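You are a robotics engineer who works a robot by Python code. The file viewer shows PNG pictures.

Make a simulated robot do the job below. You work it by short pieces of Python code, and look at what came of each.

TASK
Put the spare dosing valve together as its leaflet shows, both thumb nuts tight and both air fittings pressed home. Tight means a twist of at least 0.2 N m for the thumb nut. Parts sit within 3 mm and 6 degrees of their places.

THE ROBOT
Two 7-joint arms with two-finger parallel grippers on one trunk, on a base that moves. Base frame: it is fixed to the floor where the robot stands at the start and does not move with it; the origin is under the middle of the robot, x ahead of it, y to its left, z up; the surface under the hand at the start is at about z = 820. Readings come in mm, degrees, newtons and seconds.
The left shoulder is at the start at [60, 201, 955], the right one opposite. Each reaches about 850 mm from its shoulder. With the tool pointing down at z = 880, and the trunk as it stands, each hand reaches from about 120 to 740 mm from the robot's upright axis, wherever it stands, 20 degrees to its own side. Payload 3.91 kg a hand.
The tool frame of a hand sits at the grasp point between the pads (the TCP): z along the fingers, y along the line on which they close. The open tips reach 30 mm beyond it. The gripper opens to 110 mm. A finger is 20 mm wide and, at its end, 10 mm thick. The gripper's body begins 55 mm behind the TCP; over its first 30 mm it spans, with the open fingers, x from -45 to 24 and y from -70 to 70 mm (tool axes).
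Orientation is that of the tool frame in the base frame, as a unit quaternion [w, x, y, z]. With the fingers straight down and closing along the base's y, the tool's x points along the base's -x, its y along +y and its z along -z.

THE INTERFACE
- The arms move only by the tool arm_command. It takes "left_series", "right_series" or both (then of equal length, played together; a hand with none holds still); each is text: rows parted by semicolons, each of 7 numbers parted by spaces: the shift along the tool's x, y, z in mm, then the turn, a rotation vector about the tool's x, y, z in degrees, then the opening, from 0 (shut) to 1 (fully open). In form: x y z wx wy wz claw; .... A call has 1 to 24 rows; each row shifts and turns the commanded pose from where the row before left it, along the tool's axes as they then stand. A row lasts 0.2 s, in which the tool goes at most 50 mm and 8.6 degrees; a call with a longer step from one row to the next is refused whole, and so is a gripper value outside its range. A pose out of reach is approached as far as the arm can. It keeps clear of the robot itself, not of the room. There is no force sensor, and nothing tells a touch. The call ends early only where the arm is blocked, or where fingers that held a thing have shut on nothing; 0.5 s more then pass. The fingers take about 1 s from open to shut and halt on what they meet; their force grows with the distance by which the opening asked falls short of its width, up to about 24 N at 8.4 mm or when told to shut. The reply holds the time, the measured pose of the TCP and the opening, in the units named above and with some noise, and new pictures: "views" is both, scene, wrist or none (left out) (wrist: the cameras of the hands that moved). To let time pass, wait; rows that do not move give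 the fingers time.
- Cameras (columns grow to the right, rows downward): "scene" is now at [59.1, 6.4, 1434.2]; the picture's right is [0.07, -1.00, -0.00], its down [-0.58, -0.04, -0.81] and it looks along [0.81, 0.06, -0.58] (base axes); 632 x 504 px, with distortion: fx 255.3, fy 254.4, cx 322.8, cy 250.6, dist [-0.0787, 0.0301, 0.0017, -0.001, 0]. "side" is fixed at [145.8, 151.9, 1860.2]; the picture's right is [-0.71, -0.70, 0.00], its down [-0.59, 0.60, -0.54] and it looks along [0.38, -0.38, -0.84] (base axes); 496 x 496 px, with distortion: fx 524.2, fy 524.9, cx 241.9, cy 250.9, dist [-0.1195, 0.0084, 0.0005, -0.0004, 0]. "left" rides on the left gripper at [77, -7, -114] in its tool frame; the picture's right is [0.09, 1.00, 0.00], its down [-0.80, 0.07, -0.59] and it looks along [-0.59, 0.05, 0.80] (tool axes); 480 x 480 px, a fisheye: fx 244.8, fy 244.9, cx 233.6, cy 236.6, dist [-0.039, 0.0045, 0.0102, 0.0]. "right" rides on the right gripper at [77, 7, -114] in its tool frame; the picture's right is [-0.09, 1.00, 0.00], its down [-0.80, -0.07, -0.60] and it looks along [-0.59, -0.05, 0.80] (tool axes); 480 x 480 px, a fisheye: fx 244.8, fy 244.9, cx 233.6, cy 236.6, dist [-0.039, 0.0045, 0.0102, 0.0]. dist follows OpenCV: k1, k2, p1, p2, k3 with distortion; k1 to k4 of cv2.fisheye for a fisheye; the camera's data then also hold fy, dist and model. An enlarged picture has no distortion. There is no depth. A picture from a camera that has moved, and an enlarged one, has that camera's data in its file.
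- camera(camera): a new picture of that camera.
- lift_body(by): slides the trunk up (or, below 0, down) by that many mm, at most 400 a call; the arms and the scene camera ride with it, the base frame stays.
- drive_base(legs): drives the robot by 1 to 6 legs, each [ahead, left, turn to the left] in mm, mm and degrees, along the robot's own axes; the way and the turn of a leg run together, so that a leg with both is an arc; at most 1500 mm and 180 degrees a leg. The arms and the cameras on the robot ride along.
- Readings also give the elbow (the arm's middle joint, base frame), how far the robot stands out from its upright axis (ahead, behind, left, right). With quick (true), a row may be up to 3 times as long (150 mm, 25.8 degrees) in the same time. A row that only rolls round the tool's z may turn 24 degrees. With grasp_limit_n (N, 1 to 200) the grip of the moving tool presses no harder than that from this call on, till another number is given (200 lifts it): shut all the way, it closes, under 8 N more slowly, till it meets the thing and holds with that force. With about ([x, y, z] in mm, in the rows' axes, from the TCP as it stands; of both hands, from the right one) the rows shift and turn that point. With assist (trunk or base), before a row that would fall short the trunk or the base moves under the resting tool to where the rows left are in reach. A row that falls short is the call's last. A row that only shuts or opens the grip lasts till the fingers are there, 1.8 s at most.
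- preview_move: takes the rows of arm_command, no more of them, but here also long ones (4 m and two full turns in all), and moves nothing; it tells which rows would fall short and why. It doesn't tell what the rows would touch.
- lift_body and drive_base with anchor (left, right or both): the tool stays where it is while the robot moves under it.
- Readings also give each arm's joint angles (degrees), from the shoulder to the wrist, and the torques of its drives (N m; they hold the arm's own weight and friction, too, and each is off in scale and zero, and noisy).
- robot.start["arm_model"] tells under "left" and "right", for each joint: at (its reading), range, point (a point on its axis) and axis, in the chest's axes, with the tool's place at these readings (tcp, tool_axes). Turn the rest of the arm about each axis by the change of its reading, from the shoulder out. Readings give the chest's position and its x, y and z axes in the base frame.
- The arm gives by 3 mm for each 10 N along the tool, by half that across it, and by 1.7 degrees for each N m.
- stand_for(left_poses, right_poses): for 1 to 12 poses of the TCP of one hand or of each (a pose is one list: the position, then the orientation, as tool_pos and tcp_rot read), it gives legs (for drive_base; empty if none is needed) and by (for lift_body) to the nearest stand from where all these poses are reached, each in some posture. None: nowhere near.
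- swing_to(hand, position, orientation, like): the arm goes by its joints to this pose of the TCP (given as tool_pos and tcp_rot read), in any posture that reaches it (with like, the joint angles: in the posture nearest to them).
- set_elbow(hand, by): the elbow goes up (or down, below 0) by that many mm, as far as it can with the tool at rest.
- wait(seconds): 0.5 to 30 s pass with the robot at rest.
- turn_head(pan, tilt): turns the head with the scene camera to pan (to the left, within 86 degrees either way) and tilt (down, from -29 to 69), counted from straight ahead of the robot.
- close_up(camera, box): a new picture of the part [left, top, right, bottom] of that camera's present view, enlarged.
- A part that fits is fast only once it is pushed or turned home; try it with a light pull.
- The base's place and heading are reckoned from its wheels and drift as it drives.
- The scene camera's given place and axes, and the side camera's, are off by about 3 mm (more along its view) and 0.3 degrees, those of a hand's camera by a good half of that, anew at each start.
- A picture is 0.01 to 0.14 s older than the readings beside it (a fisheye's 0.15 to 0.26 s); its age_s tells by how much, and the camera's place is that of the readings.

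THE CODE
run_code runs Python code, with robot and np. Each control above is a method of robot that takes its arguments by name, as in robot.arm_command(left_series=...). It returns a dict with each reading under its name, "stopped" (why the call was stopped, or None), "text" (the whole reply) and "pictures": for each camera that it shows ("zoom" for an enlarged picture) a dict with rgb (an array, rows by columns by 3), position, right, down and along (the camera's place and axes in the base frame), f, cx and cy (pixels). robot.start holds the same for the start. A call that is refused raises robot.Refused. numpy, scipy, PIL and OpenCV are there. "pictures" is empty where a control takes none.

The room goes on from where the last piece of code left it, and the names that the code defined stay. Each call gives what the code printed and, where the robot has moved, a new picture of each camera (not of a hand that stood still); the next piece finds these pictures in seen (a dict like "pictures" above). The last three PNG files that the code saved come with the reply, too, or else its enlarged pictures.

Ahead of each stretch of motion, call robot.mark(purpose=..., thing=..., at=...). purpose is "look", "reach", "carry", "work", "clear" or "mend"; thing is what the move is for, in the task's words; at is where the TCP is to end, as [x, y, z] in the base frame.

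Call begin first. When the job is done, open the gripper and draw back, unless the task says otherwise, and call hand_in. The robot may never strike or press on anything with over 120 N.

Request:
begin()

```text
The code runs in /workdir/runs/start0.
t: 0.0
left_tool_pos: [286.8, 116.9, 1031.0]
left_tcp_rot: [-0.001, 0.0, 1.0, 0.0]
left_grip_width: 110.0
left_joint angles: [-32.2, -1.6, 5.7, 110.7, -15.6, 83.8, 41.4]
left_joint torques: [-0.98, -3.24, 1.69, -6.37, 0.05, -0.01, -0.06]
left_elbow: [52.2, 319.4, 1269.0]
right_tool_pos: [401.6, -192.8, 1083.9]
right_tcp_rot: [-0.002, -0.001, 1.0, 0.0]
right_grip_width: 109.9
right_joint angles: [-10.4, 8.9, 11.2, 85.4, -20.4, 93.3, 21.7]
right_joint torques: [-2.88, -7.41, 2.36, -6.14, 0.01, -0.04, 0.02]
right_elbow: [112.9, -305.4, 1273.8]
trunk travel left (down, up): [-399.0, 191.0]
robot x, y, heading: [1.0, 1.6, -0.1]
stands out: [451.0, 287.0, 397.0, 381.0]
chest position: [1.5, 0.5, 954.3]
chest axes: [[1.0, 0.0, -0.0011], [0.0, 1.0, 0.0001], [0.0011, -0.0001, 1.0]]
head pan, tilt: [4.3, 35.5]
at 0 s; pictures: scene, right, left, side
```

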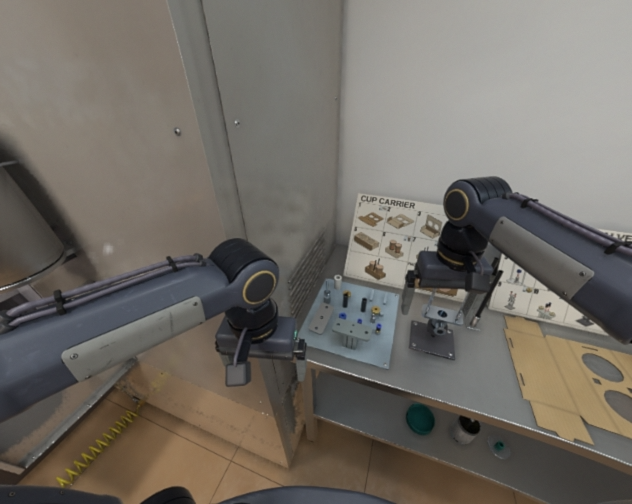

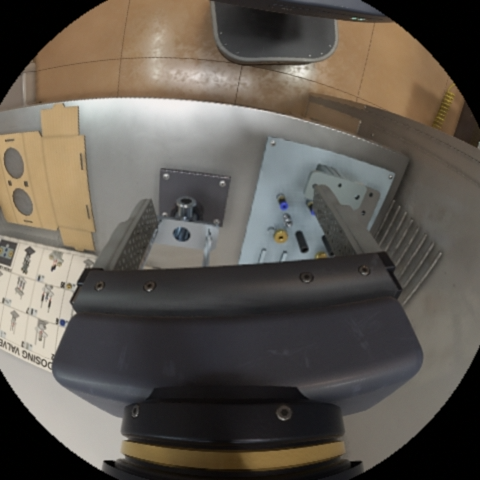

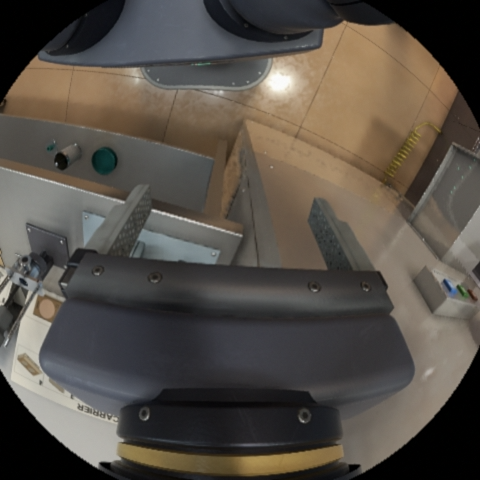

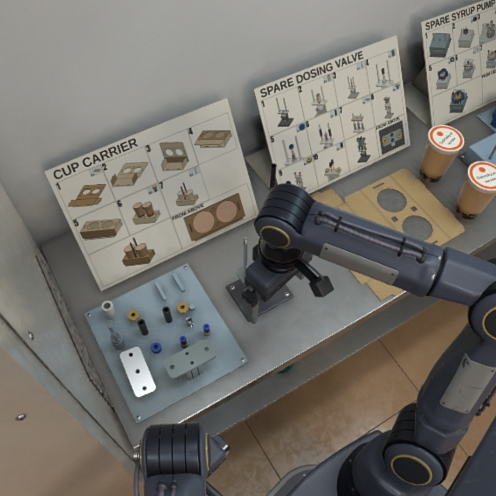

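```python
from PIL import Image
import cv2
def save(p,name):
    Image.fromarray(p['rgb']).save(name)
r=robot.close_up(camera='side',box=[245,30,420,205])
print({k:(v if k!='rgb' else v.shape) for k,v in r['pictures']['zoom'].items()})
save(r['pictures']['zoom'],'a.png')
r=robot.close_up(camera='side',box=[80,255,255,430])
save(r['pictures']['zoom'],'b.png')
r=robot.close_up(camera='scene',box=[295,255,415,375])
save(r['pictures']['zoom'],'c.png')
print(robot.start.keys()); print(robot.start['arm_model'])
print({k:(v if k!='rgb' else v.shape) for k,v in robot.start['pictures']['right'].items()})
```

```text
{'position': array([ 145.8,  151.9, 1860.2]), 'right': array([-0.7097, -0.7046,  0.    ]), 'down': array([-0.5928,  0.5971, -0.5404]), 'along': array([ 0.3807, -0.3835, -0.8414]), 'f': 1417.3, 'cx': -6.5, 'cy': 620.0, 'age_s': 0.067, 'rgb': (496, 496, 3)}
dict_keys(['stopped', 'text', 't', 'left_tool_pos', 'left_tcp_rot', 'left_grip_width', 'left_joint angles', 'left_joint torques', 'left_elbow', 'right_tool_pos', 'right_tcp_rot', 'right_grip_width', 'right_joint angles', 'right_joint torques', 'right_elbow', 'trunk travel left (down, up)', 'robot x, y, heading', 'stands out', 'chest position', 'chest axes', 'head pan, tilt', 'pictures', 'arm_model'])
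{'left': {'at': [-32.25, -1.59, 5.69, 110.7, -15.63, 83.76, 41.4], 'range': [[-129.0, 129.0], [-84.0, 118.0], [-147.0, 147.0], [2.0, 152.0], [-164.0, 164.0], [-115.0, 115.0], [-172.0, 172.0]], 'point': [[59.1, 146.3, -150.9], [59.0, 201.5, 0.3], [56.5, 237.7, 95.0], [50.7, 322.1, 315.9], [125.2, 256.4, 305.2], [283.4, 117.0, 282.3], [283.5, 117.0, 212.3]], 'axis': [[-0.001, 0.343, 0.9394], [0.5339, 0.7944, -0.2895], [0.0244, -0.3567, -0.9339], [0.6151, 0.7418, -0.2673], [-0.7458, 0.6573, 0.1079], [0.6613, 0.7502, 0.0007], [-0.001, 0.0, 1.0]], 'slides': [False, False, False, False, False, False, False], 'tcp': [283.6, 117.0, 77.3], 'tool_axes': [[-1.0, 0.0, -0.001], [0.0, 1.0, 0.0], [0.001, 0.0, -1.0]]}, 'right': {'at': [-10.36, 8.91, 11.21, 85.4, -20.36, 93.31, 21.73], 'range': [[-129.0, 129.0], [-84.0, 118.0], [-147.0, 147.0], [2.0, 152.0], [-164.0, 164.0], [-115.0, 115.0], [-172.0, 172.0]], 'point': [[59.1, -146.2, -150.9], [59.0, -201.3, 0.3], [74.3, -233.0, 95.4], [110.1, -307.0, 317.3], [202.7, -270.1, 323.2], [399.5, -191.8, 335.7], [399.6, -191.8, 265.7]], 'axis': [[0.001, 0.3428, -0.9394], [-0.1801, 0.9241, 0.337], [0.1513, -0.3125, 0.9378], [-0.3656, 0.8637, 0.3468], [0.9276, 0.369, 0.0589], [-0.3696, 0.9292, -0.0005], [0.0012, 0.0, -1.0]], 'slides': [False, False, False, False, False, False, False], 'tcp': [399.8, -191.8, 130.7], 'tool_axes': [[-1.0, 0.0006, -0.0012], [0.0006, 1.0, 0.0], [0.0012, 0.0, -1.0]]}}
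{'position': array([ 325.1, -185.1, 1199.1]), 'right': array([ 8.810e-02,  9.961e-01, -3.000e-04]), 'down': array([ 0.8016, -0.0708,  0.5936]), 'along': array([ 0.5913, -0.0527, -0.8047]), 'f': 244.8, 'cx': 233.6, 'cy': 236.6, 'fy': 244.9, 'dist': array([-0.039 ,  0.0045,  0.0102,  0.    ]), 'model': 'fisheye', 'age_s': 0.207, 'rgb': (480, 480, 3)}
at 0 s; pictures: a.png, b.png, c.png
```

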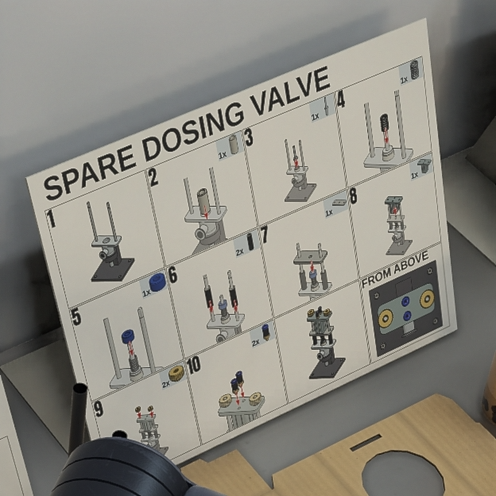

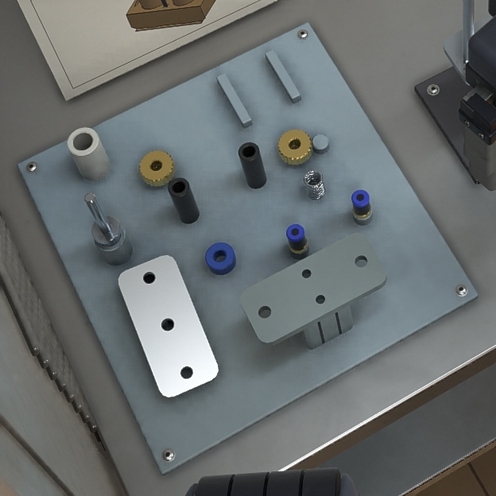

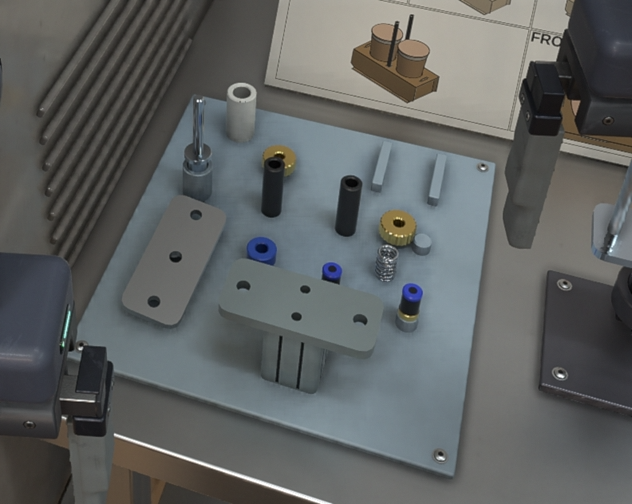

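```python
def zoom(cam,box):
    return robot.close_up(camera=cam,box=[float(b) for b in box])['pictures']['zoom']
def grid(ps,cols,name):
    ims=[p['rgb'] if isinstance(p,dict) else p for p in ps]
    h=max(i.shape[0] for i in ims);w=max(i.shape[1] for i in ims)
    rows=(len(ims)+cols-1)//cols
    G=np.zeros((rows*h,cols*w,3),np.uint8)
    for k,i in enumerate(ims):
        G[(k//cols)*h:(k//cols)*h+i.shape[0],(k%cols)*w:(k%cols)*w+i.shape[1]]=i
    Image.fromarray(G).save(name)
s=175/496
def zb(u,v,h=65): 
    return [245+(u-h)*s,30+(v-h)*s,245+(u+h)*s,30+(v+h)*s]
c=[(108,240),(208,198),(300,160),(388,120),(130,335),(226,290),(316,250),(400,208),(150,420),(240,385),(322,340),(408,303)]
Z=[zoom('side',zb(*a)) for a in c]
grid(Z[:4],2,'a.png');grid(Z[4:8],2,'b.png');grid(Z[8:],2,'c.png')
```

```text
at 0 s; pictures: a.png, b.png, c.png
```

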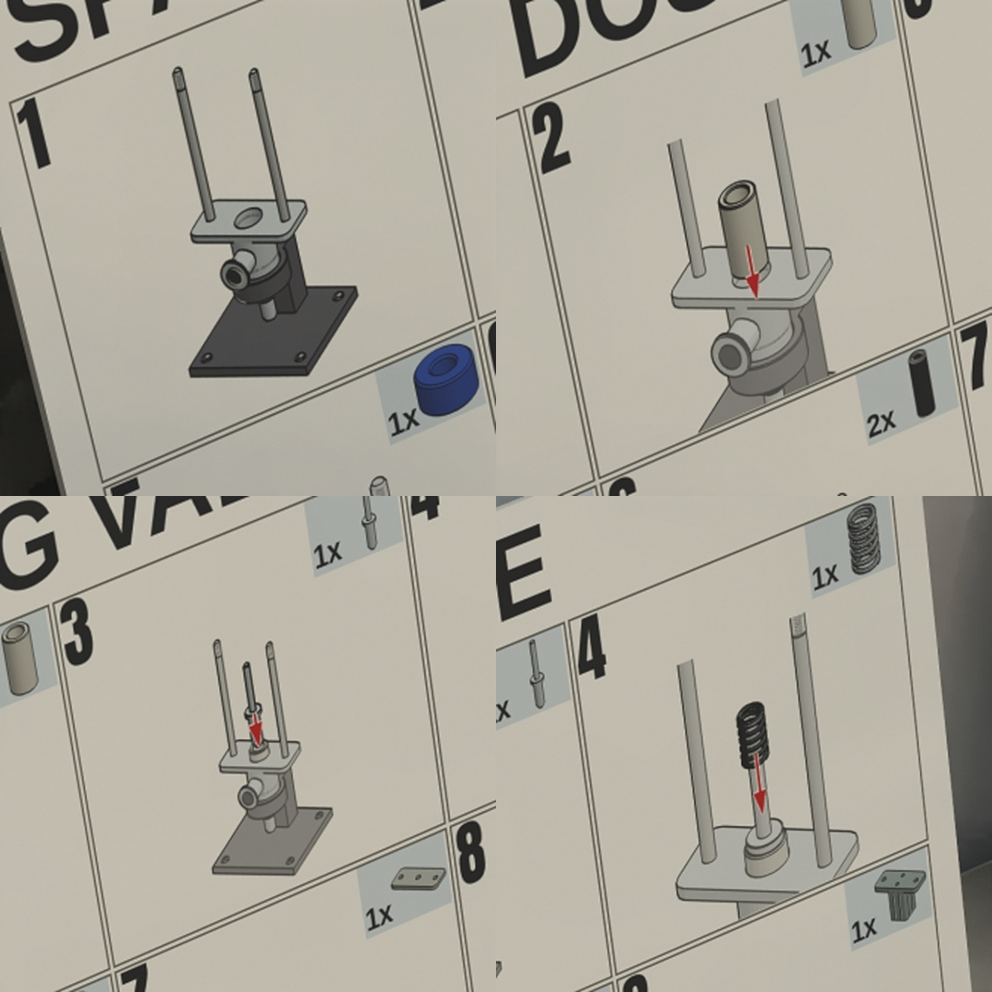

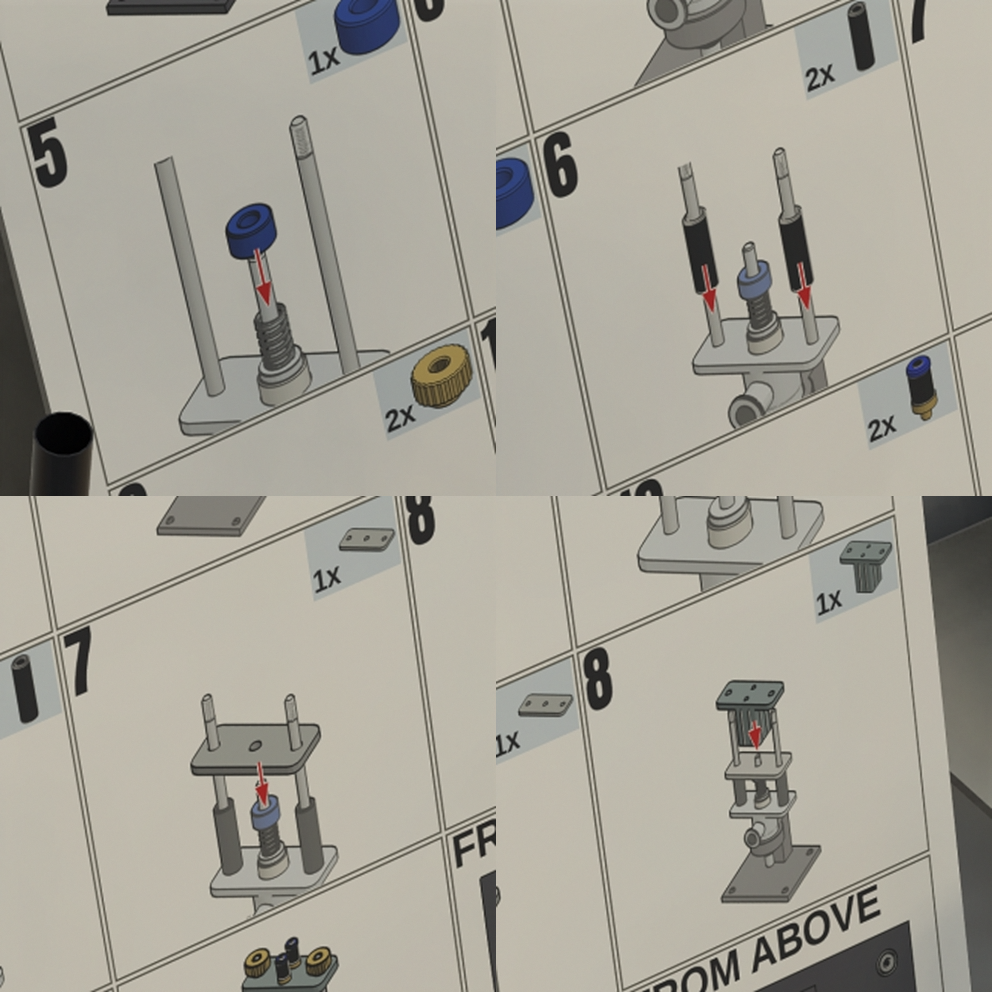

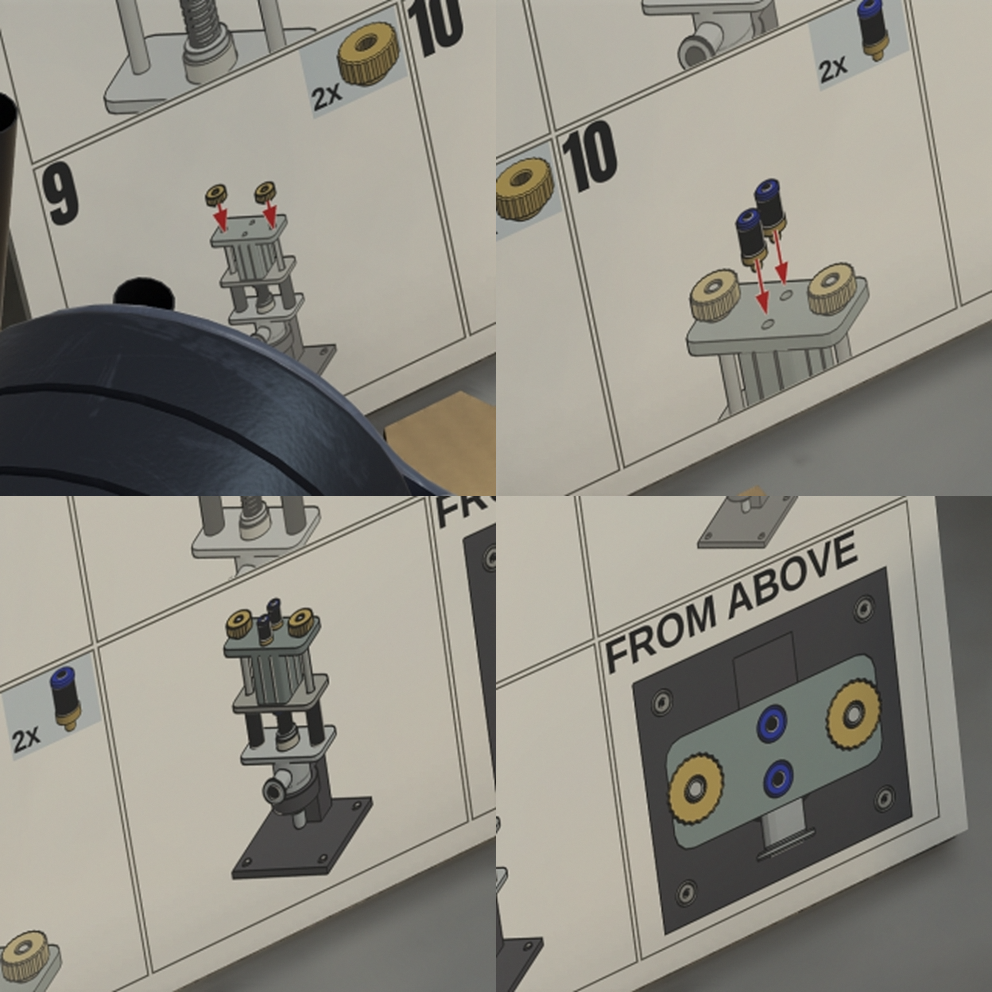

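```python
S1=[zoom('scene',b) for b in ([315,268,360,304],[352,280,402,320],[300,298,350,338],[335,305,390,349])]
grid(S1,2,'a.png')
S2=[zoom('side',b) for b in ([95,290,160,355],[150,270,215,335],[105,335,170,400],[158,320,223,385])]
grid(S2,2,'b.png')
S3=[zoom('scene',[385,250,510,370]),zoom('right',[140,155,255,270]),zoom('side',[210,225,320,335]),zoom('right',[240,130,400,290])]
grid(S3,2,'c.png')
```

```text
at 0 s; pictures: a.png, b.png, c.png
```

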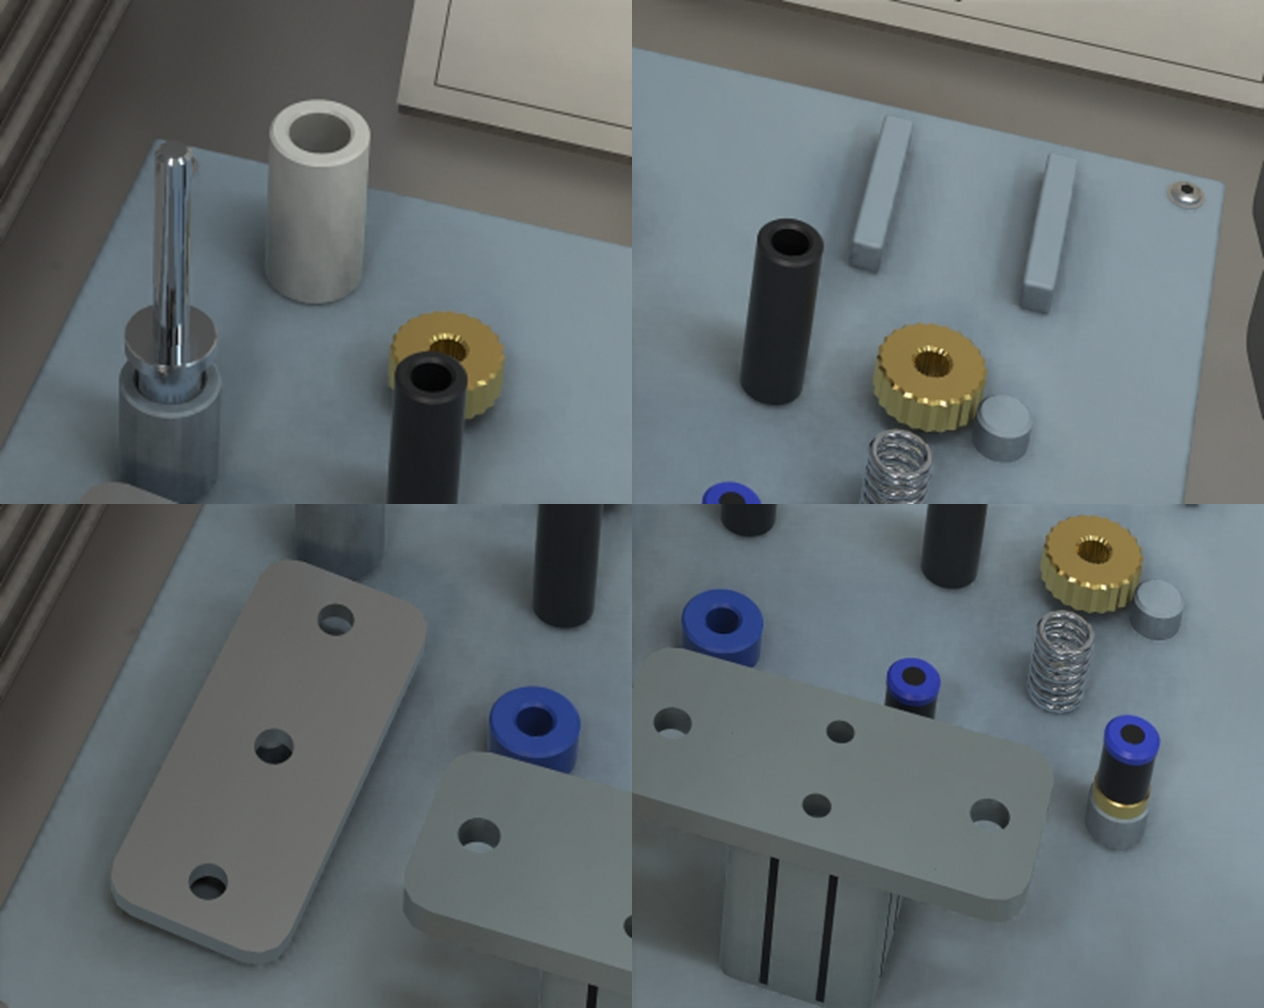

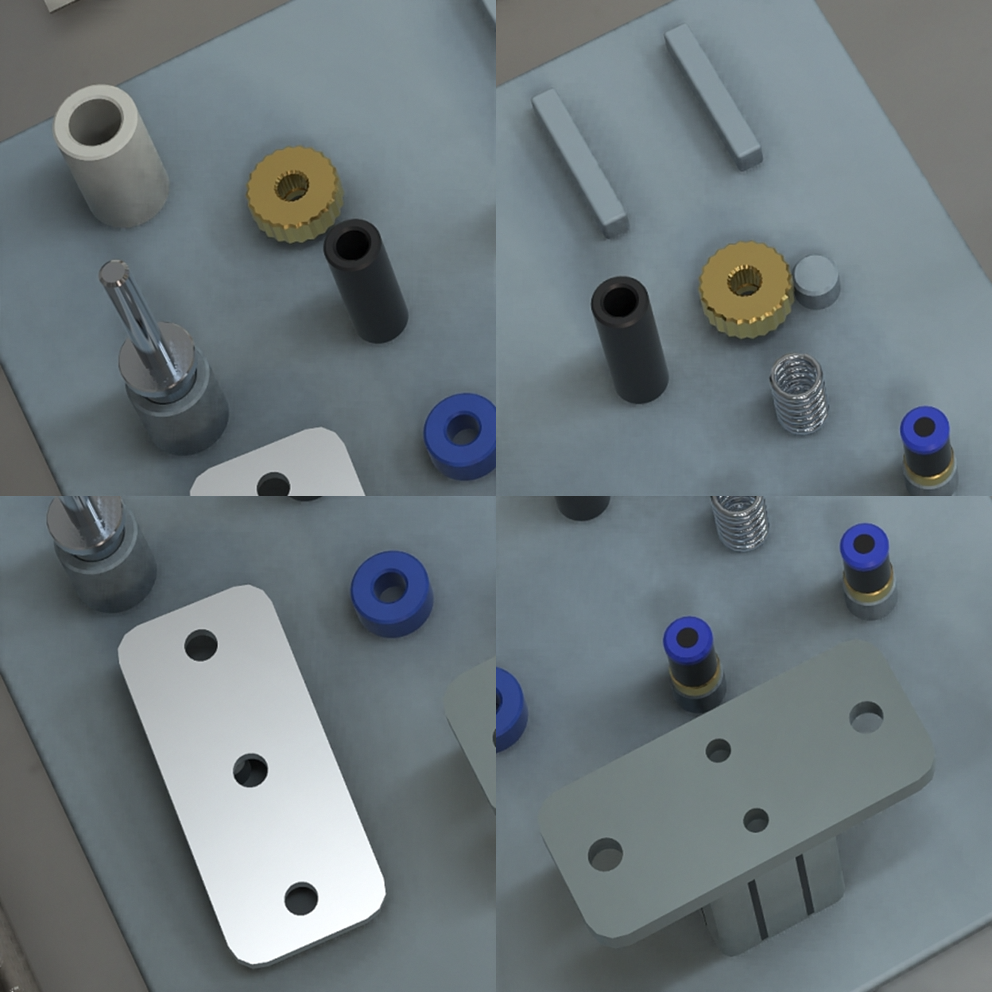

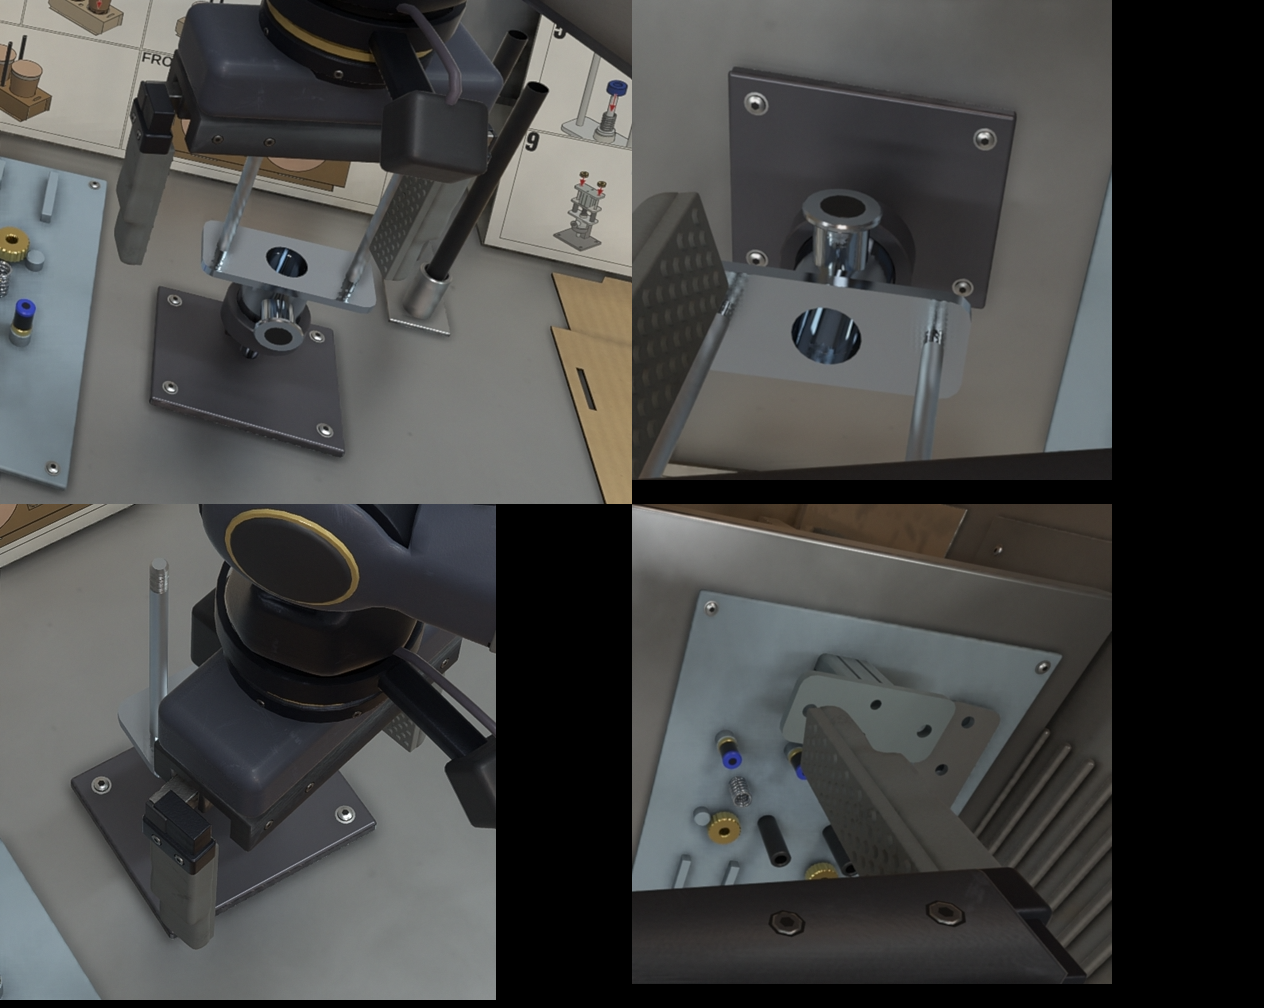

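```python
from scipy.spatial.transform import Rotation as Rot
from scipy.optimize import least_squares
np.set_printoptions(precision=2,suppress=True,linewidth=160)
def camR(p): return np.array([p['right'],p['down'],p['along']]).T
def ray(p,u,v):
    d=camR(p)@np.array([(u-p['cx'])/p['f'],(v-p['cy'])/p['f'],1.]); return np.array(p['position'],float),d/np.linalg.norm(d)
def tri(*obs):
    A=np.zeros((3,3));b=np.zeros(3);rs=[]
    for p,u,v in obs:
        o,d=ray(p,u,v);M=np.eye(3)-np.outer(d,d);A+=M;b+=M@o;rs.append((o,M))
    x=np.linalg.solve(A,b)
    return x,np.array([np.linalg.norm(M@(x-o)) for o,M in rs])
def atz(p,u,v,z):
    o,d=ray(p,u,v);return o+d*(z-o[2])/d[2]
def proj(p,X):
    c=(np.atleast_2d(X)-p['position'])@camR(p)
    return np.c_[p['f']*c[:,0]/c[:,2]+p['cx'],p['f']*c[:,1]/c[:,2]+p['cy']]
O={'bush':[(S1[0],319,131),(S2[0],96,121)],'stem':[(S1[0],174,150),(S2[0],114,272)],'nutA':[(S1[0],447,349),(S2[0],292,185)],'spA':[(S1[0],431,376),(S2[0],352,243)],
'spB':[(S1[1],158,242),(S2[1],124,299)],'nutB':[(S1[1],299,362),(S2[1],249,280)],'spring':[(S1[1],267,453),(S2[1],301,376)],
'p1':[(S1[2],336,115),(S2[2],201,149)],'p2':[(S1[2],274,242),(S2[2],250,274)],'p3':[(S1[2],208,377),(S2[2],301,402)],'collar':[(S1[2],534,215),(S2[2],391,89)],
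'c1':[(S1[3],40,219),(S2[3],109,358)],'c2':[(S1[3],208,227),(S2[3],222,254)],'c3':[(S1[3],185,301),(S2[3],260,324)],'c4':[(S1[3],357,311),(S2[3],370,221)],
'fitA':[(S1[3],281,172),(S2[3],191,141)],'fitB':[(S1[3],500,230),(S2[3],368,48)],
'vsBL':[(S3[0],174,299),(S3[1],962-632,287),(S3[2],101,785-504)],'vsFR':[(S3[0],325,429),(S3[1],756-632,103),(S3[2],345,814-504)],
'bore':[(S3[0],286,262),(S3[1],826-632,335)]}
P0={}
for k,o in O.items():
    P0[k],e=tri(*o);print(k,P0[k],e)
print(S1[0]['f'],S2[0]['f'],S3[1]['f'],S1[0]['along'],S3[1]['along'])
grid([zoom('scene',[200,100,520,420])],1,'a.png')
grid([zoom('side',[0,150,346,496])],1,'b.png')
```

```text
bush [700.17   1.88 867.42] [2.32 2.32]
stem [631.61  33.41 920.59] [2.07 2.07]
nutA [660.7  -30.32 836.24] [2.32 2.32]
spA [617.65 -24.75 870.58] [2.26 2.26]
spB [603.82 -81.34 869.39] [2.41 2.41]
nutB [ 598.97 -118.9   834.95] [2.33 2.33]
spring [ 562.17 -106.84  843.89] [2.32 2.32]
p1 [588.88  32.07 842.73] [2.09 2.09]
p2 [553.52  44.57 836.99] [2.14 2.14]
p3 [517.77  56.97 832.02] [2.21 2.21]
collar [568.63 -17.42 834.19] [2.42 2.42]
c1 [493.68  -3.98 884.28] [2.18 2.18]
c2 [494.3 -43.6 884.1] [2.09 2.09]
c3 [472.96 -37.76 884.24] [2.03 2.03]
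c4 [473.84 -77.37 883.23] [2.12 2.12]
fitA [534.68 -64.99 856.25] [2.22 2.22]
fitB [ 520.85 -118.37  855.86] [2.08 2.08]
vsBL [ 564.44 -236.58  819.38] [2.8  2.71 2.07]
vsFR [ 467.44 -313.3   814.97] [2.27 1.87 1.76]
bore [ 535.32 -284.26  897.58] [0.12 0.12]
3543.0 3890.1 931.0 [ 0.81  0.06 -0.58] [ 0.59 -0.05 -0.8 ]
at 0 s; pictures: a.png, b.png
```

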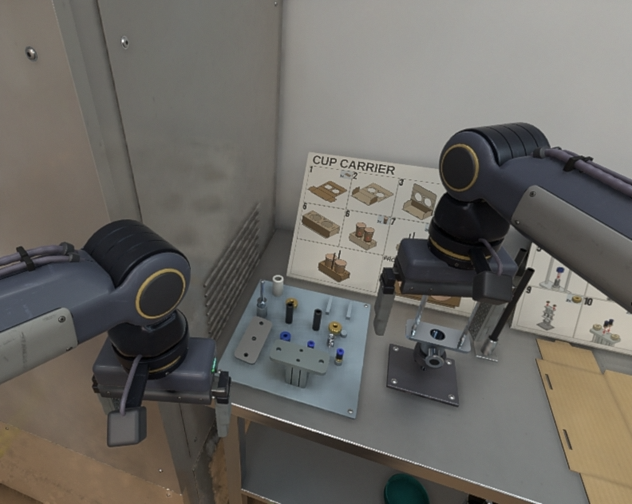

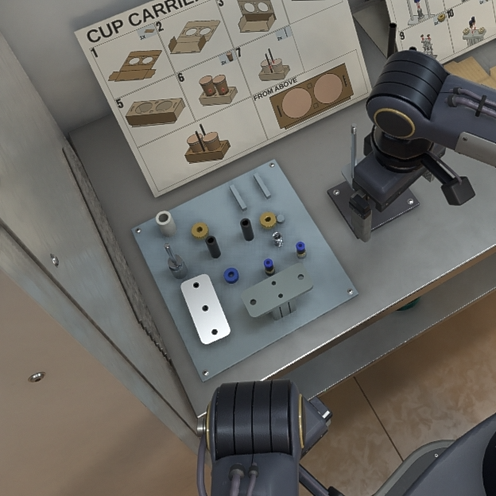

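```python
b1,e=tri((S3[0],216,269),(S3[1],935-632,337));print(b1,e)
b2,e=tri((S3[0],349,288),(S3[1],728-632,307));print(b2,e)
def onvert(p,u,v,xy):
    o,d=ray(p,u,v);t=(np.array(xy[:2])-o[:2])@d[:2]/(d[:2]@d[:2]);return o+t*d
print(onvert(S3[2],159,62,b1))
T1=[zoom('scene',[395,270,445,310]),zoom('scene',[430,250,510,335]),zoom('scene',[402,315,462,363]),zoom('scene',[280,330,330,390])]
grid(T1,2,'a.png')
T2=[zoom('right',[155,160,235,240]),zoom('right',[100,190,180,270]),zoom('right',[255,185,335,265]),zoom('left',[0,215,100,315])]
grid(T2,2,'b.png')
grid([zoom('scene',[200,230,330,400]),zoom('scene',[390,170,520,330])],2,'c.png')
```

```text
[ 555.32 -247.83  869.57] [4.27 4.27]
[ 524.38 -323.76  888.38] [0.09 0.09]
[ 544.01 -258.79 1013.51]
at 0 s; pictures: a.png, b.png, c.png
```

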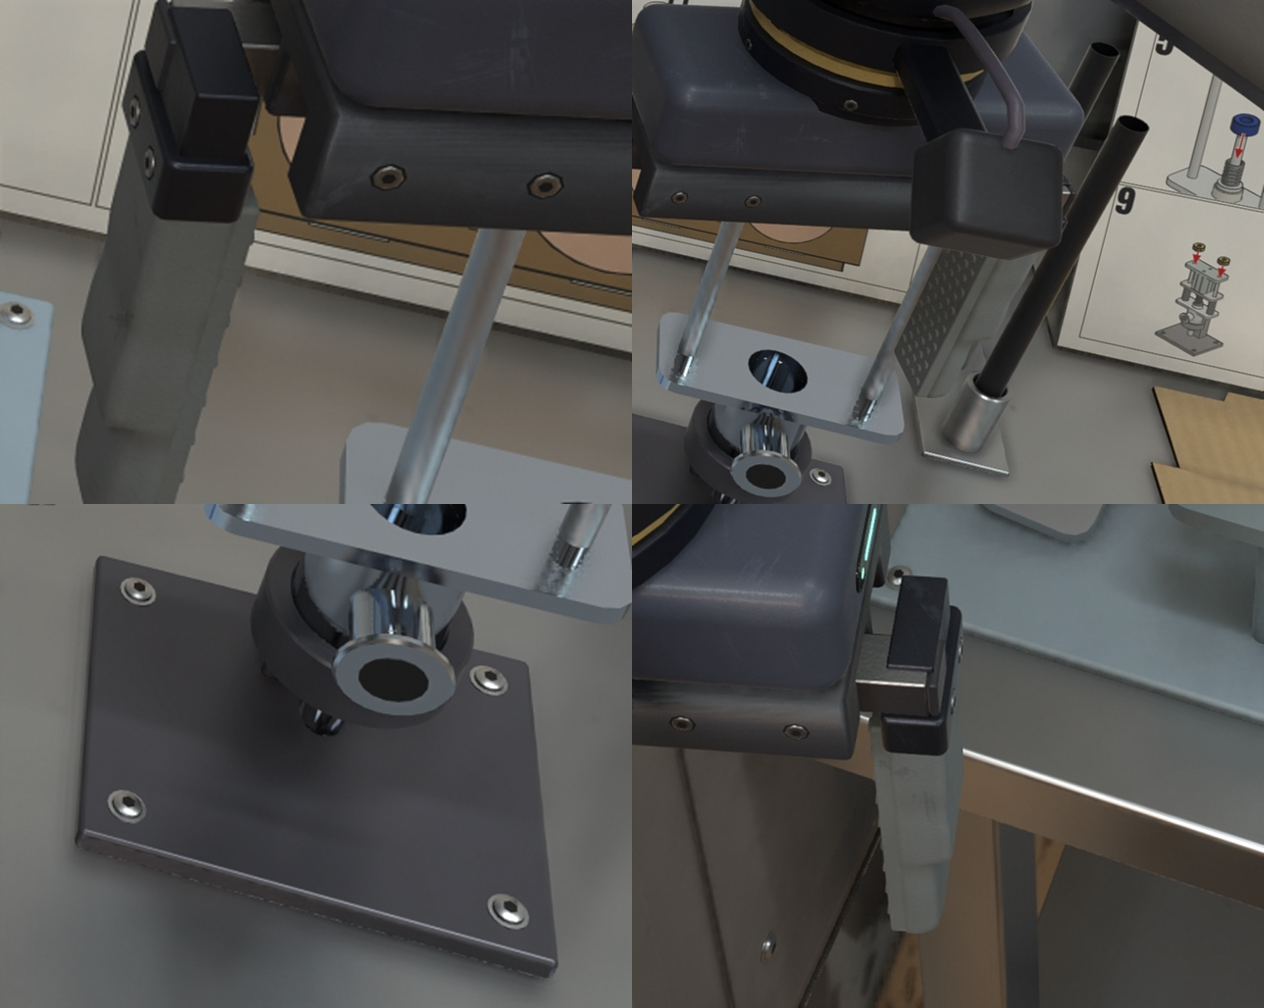

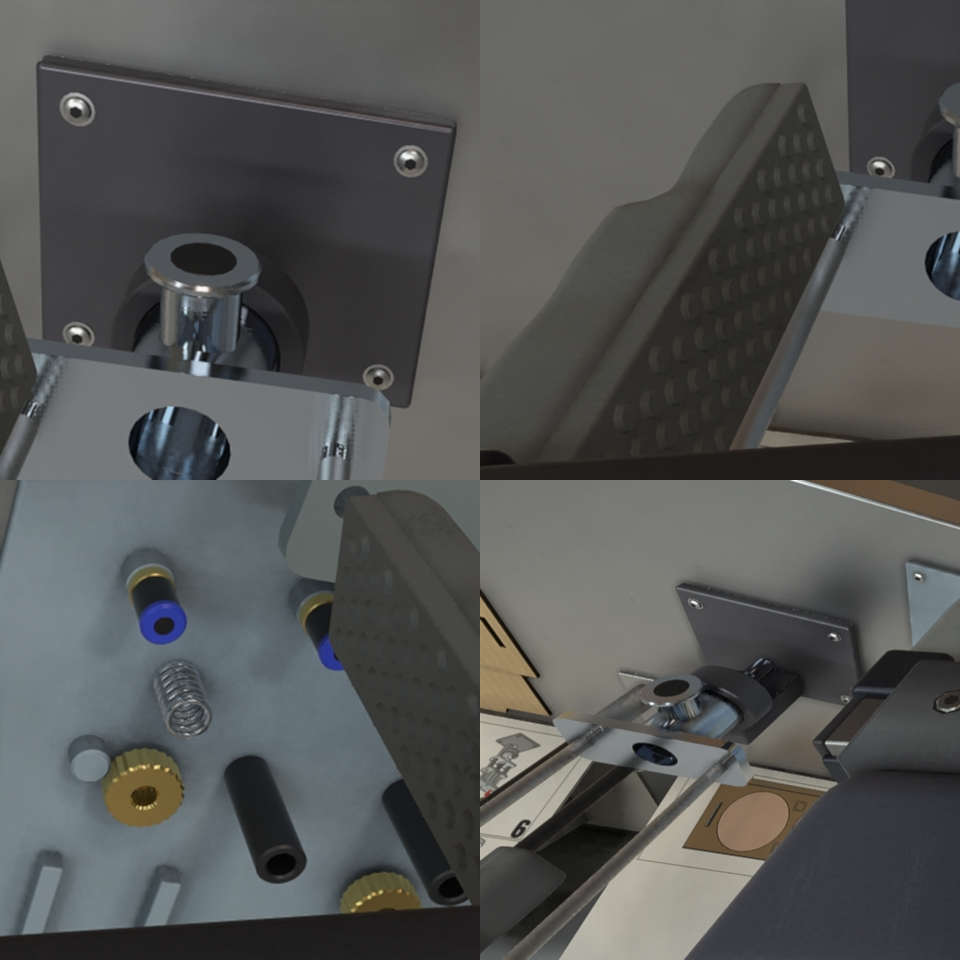

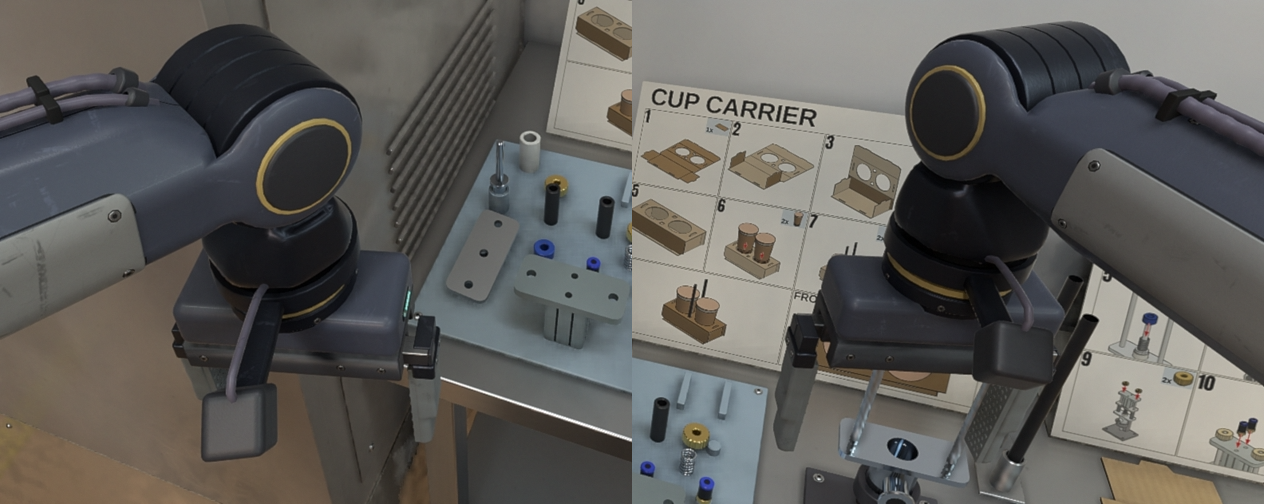

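```python
CAM={}
def refresh(*cams):
    for c in cams or ('scene','side','right','left'):
        CAM[c]=robot.camera(camera=c)['pictures'][c]
refresh()
def projraw(p,X):
    c=(np.atleast_2d(X)-p['position'])@camR(p)
    K=np.array([[p['f'],0,p['cx']],[0,p['fy'],p['cy']],[0,0,1]])
    if p.get('model')=='fisheye':
        uv,_=cv2.fisheye.projectPoints(c.reshape(-1,1,3),np.zeros(3),np.zeros(3),K,np.array(p['dist'],float))
    else:
        uv,_=cv2.projectPoints(c.reshape(-1,1,3),np.zeros(3),np.zeros(3),K,np.array(p['dist'],float))
    return uv.reshape(-1,2)
def look(cam,X,half):
    p=CAM[cam];X=np.array(X,float)
    pts=X+half*np.array([p['right'],-p['right'],p['down'],-p['down']])
    uv=projraw(p,pts);h,w=p['rgb'].shape[:2]
    b=[max(0,uv[:,0].min()),max(0,uv[:,1].min()),min(w,uv[:,0].max()),min(h,uv[:,1].max())]
    z=zoom(cam,b);z['cam']=cam;return z
for l,c in ((S1,'scene'),(S2,'side'),(T1,'scene')):
    for p in l:p['cam']=c
for p,c in zip(S3,['scene','right','side','right']):p['cam']=c
for p,c in zip(T2,['right','right','right','left']):p['cam']=c
for c in CAM: print(c,CAM[c]['position'],robot.start['pictures'][c]['position'],CAM[c].get('model'))
U=[zoom('scene',[380,355,400,371]),zoom('scene',[387,287,407,303]),zoom('side',[232,347,254,369]),zoom('side',[176,256,198,278]),zoom('side',[128,405,150,427]),zoom('right',[262,132,284,154]),zoom('right',[378,167,400,189]),zoom('left',[200,240,226,266]),zoom('left',[75,205,101,231])]
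grid(U,3,'a.png');print([u['f'] for u in U])
```

```text
scene [  59.1    6.4 1434.2] [  59.1    6.4 1434.2] radial
side [ 145.8  151.9 1860.2] [ 145.8  151.9 1860.2] radial
right [ 325.1 -185.1 1199.1] [ 325.1 -185.1 1199.1] fisheye
left [ 209.9  110.7 1146.2] [ 209.9  110.7 1146.2] fisheye
[3803.2, 3803.2, 7580.8, 7580.8, 7580.8, 1790.6, 1790.6, 1790.6, 1790.6]
at 0 s; pictures: a.png
```

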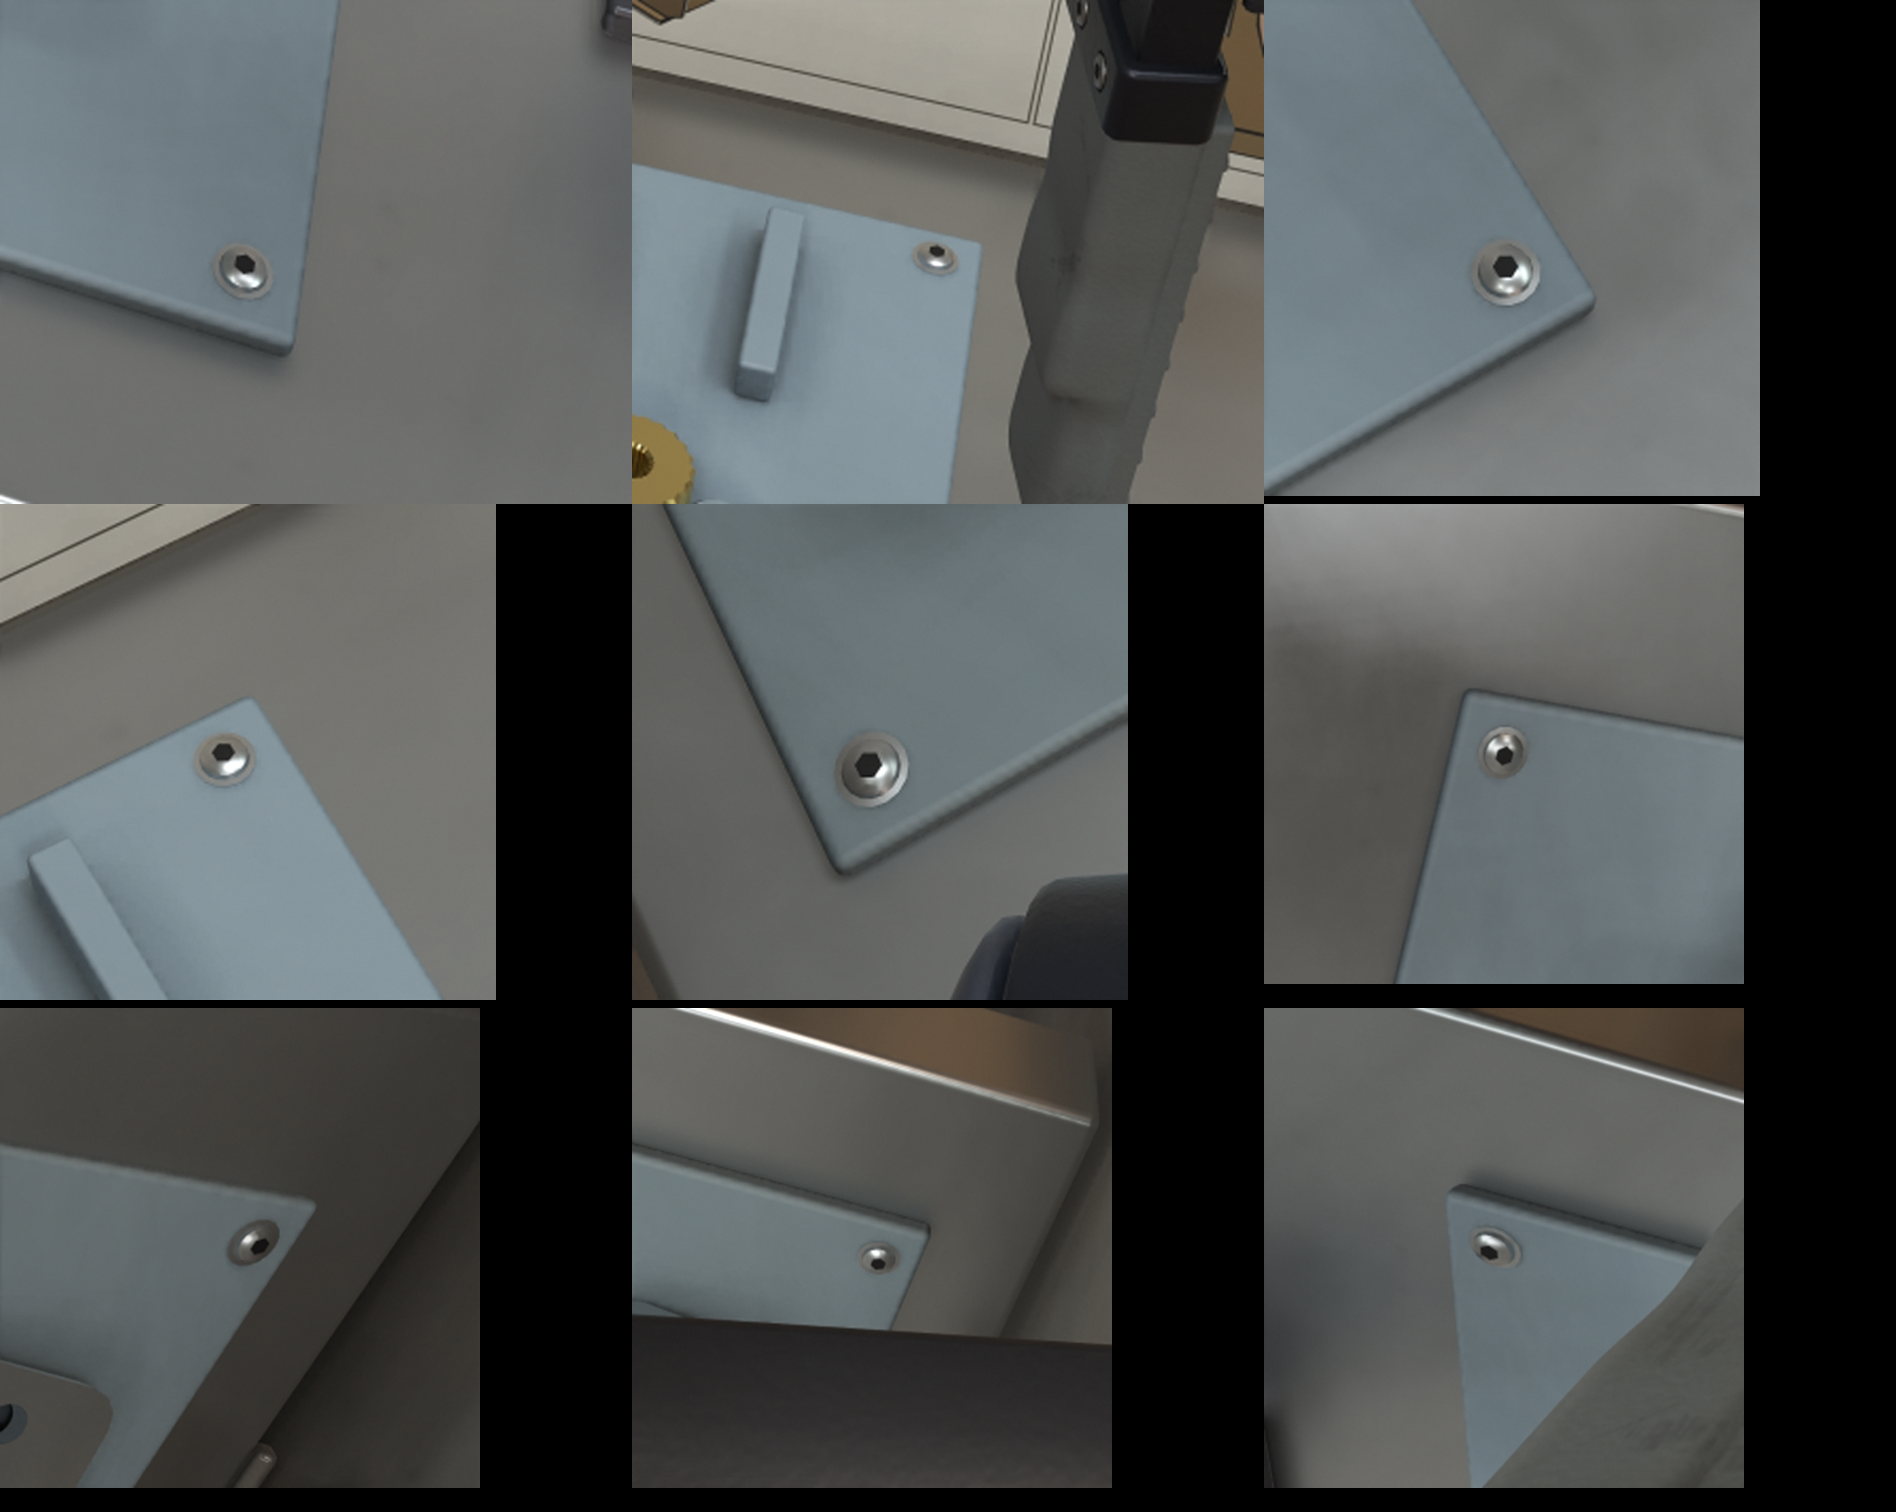

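```python
for p,c in zip(U,['scene','scene','side','side','side','right','right','left','left']):p['cam']=c
O['tFR']=[(U[0],245,264),(U[2],1505-1264,266),(U[5],1504.5-1264,755.5-504),(U[8],1489-1264,1251.5-1008)]
O['tBR']=[(U[1],937-632,251),(U[3],223,752-504)]
O['tFL']=[(U[4],868-632,764.5-504),(U[6],259.5,1246-1008),(U[7],878-632,1263.5-1008),(T1[3],898-632,574-504)]
O['vsBL']=[(T1[2],139,587-504),(T2[0],377.5,379.5),(S3[2],101,783.5-504)]
O['vsBR']=[(T1[2],491,676.5-504),(T2[0],76.5,338)]
O['vsFL']=[(T1[2],128.5,802.5-504),(T2[0],409.5,163),(T2[3],833-480,637-480)]
O['vsFR']=[(T1[2],511,908.5-504),(T2[0],75,111),(T2[3],694-480,604.5-480),(S3[2],345.5,812.5-504)]
O['port']=[(T1[2],393,677-504),(T2[0],202.5,259),(T2[3],672-480,688-480)]
O['bore']=[(T1[1],778-632,371),(S3[1],826-632,335),(T2[3],655-480,753.5-480)]
O['fitB'].append((T2[2],163,625-480));O['spB'].append((T2[2],282,862-480));O['nutB'].append((T2[2],143.5,796-480))
CC={c:np.zeros(6) for c in CAM}
def fix(p,cc=None):
    c=(cc or CC)[p['cam']];R=camR(p);R2=R@Rot.from_rotvec(np.radians(c[3:])).as_matrix()
    q=dict(p);q['position']=p['position']+R@c[:3];q['right'],q['down'],q['along']=R2.T;return q
def trif(*obs): return tri(*[(fix(p),u,v) for p,u,v in obs])
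SIG={'scene':[2,2,4,.25,.25,.25],'side':[2,2,4,.25,.25,.25],'right':[1.2,1.2,2,.18,.18,.18],'left':[1.2,1.2,2,.18,.18,.18]}
def BA(O):
    ks=list(O);cs=list(SIG)
    x0=np.r_[np.zeros(24),np.concatenate([tri(*O[k])[0] for k in ks])]
    def f(x):
        cc={c:x[6*i:6*i+6] for i,c in enumerate(cs)};r=[cc[c]/SIG[c] for c in cs];X=dict(zip(ks,x[24:].reshape(-1,3)))
        for k in ks:
            for p,u,v in O[k]: r.append((proj(fix(p,cc),X[k])[0]-[u,v])/0.8)
        for g in (['tFR','tBR','tFL'],['vsBL','vsBR','vsFL','vsFR'],['spA','spB'],['nutA','nutB'],['c1','c2','c3','c4']):
            z=np.array([X[k][2] for k in g]);r.append((z-z.mean())/0.15)
        return np.concatenate(r)
    s=least_squares(f,x0);print('cost',s.cost,len(s.fun)-len(x0))
    return {c:s.x[6*i:6*i+6] for i,c in enumerate(cs)},dict(zip(ks,s.x[24:].reshape(-1,3)))
CC,P=BA(O)
for c in CC:print(c,CC[c])
for k in P:print(k,P[k],trif(*O[k])[1])
def ang(v):return np.degrees(np.arctan2(v[1],v[0]))
print(ang(P['tBR']-P['tFR']),ang(P['tFL']-P['tFR'])-90,ang(P['vsBL']-P['vsFL']),ang(P['vsFL']-P['vsFR'])-90,ang(P['bore']-P['port']))
```

```text
cost 22.627090908761538 67
scene [ 3.1  -0.81 -0.2   0.21  0.1  -0.13]
side [-0.59  0.2  -1.4   0.1   0.04 -0.07]
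right [ 0.77  0.14 -0.76  0.1  -0.04  0.02]
left [ 0.12 -0.61  0.88  0.08 -0.07  0.04]
bush [699.34  -0.45 872.67] [0. 0.]
stem [631.47  30.99 924.72] [0.18 0.18]
nutA [660.14 -32.61 841.52] [0.02 0.02]
spA [616.9  -26.97 875.98] [0.01 0.01]
spB [602.13 -82.91 876.02] [0.11 0.62 0.54]
nutB [ 597.85 -120.64  841.48] [0.23 0.15 0.08]
spring [ 561.26 -108.58  850.22] [0.17 0.17]
p1 [588.89  29.49 847.21] [0.22 0.22]
p2 [553.81  41.92 841.1 ] [0.16 0.16]
p3 [518.34  54.26 835.7 ] [0.09 0.09]
collar [568.38 -19.79 839.28] [0.16 0.16]
c1 [493.81  -6.37 888.6 ] [0.01 0.01]
c2 [494.37 -45.84 888.62] [0.06 0.06]
c3 [473.15 -40.04 888.62] [0.12 0.12]
c4 [473.54 -79.34 888.61] [0.03 0.03]
fitA [534.25 -67.08 861.73] [0.05 0.05]
fitB [ 520.5  -120.26  861.51] [0.13 0.19 0.16]
vsBL [ 560.95 -236.32  829.47] [0.07 0.26 0.31]
vsFR [ 463.09 -310.31  829.44] [0.12 0.14 0.26 0.24]
bore [ 511.53 -272.91  930.74] [0.03 0.06 0.05]
tFR [ 424.57 -131.45  828.61] [0.13 0.07 0.11 0.05]
tBR [ 675.48 -197.01  828.64] [0.18 0.18]
tFL [484.8  100.3  828.66] [0.03 0.1  0.06 0.13]
vsBR [ 536.89 -329.59  829.45] [0.1 0.1]
vsFL [ 487.38 -217.27  829.46] [0.07 0.04 0.09]
port [ 474.35 -263.22  905.79] [0.21 0.23 0.04]
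-14.64342995724269 -14.56880519803481 -14.514671666255836 -14.630989824854382 -14.607356604569551
at 0 s; pictures: none, as the robot has not moved
```

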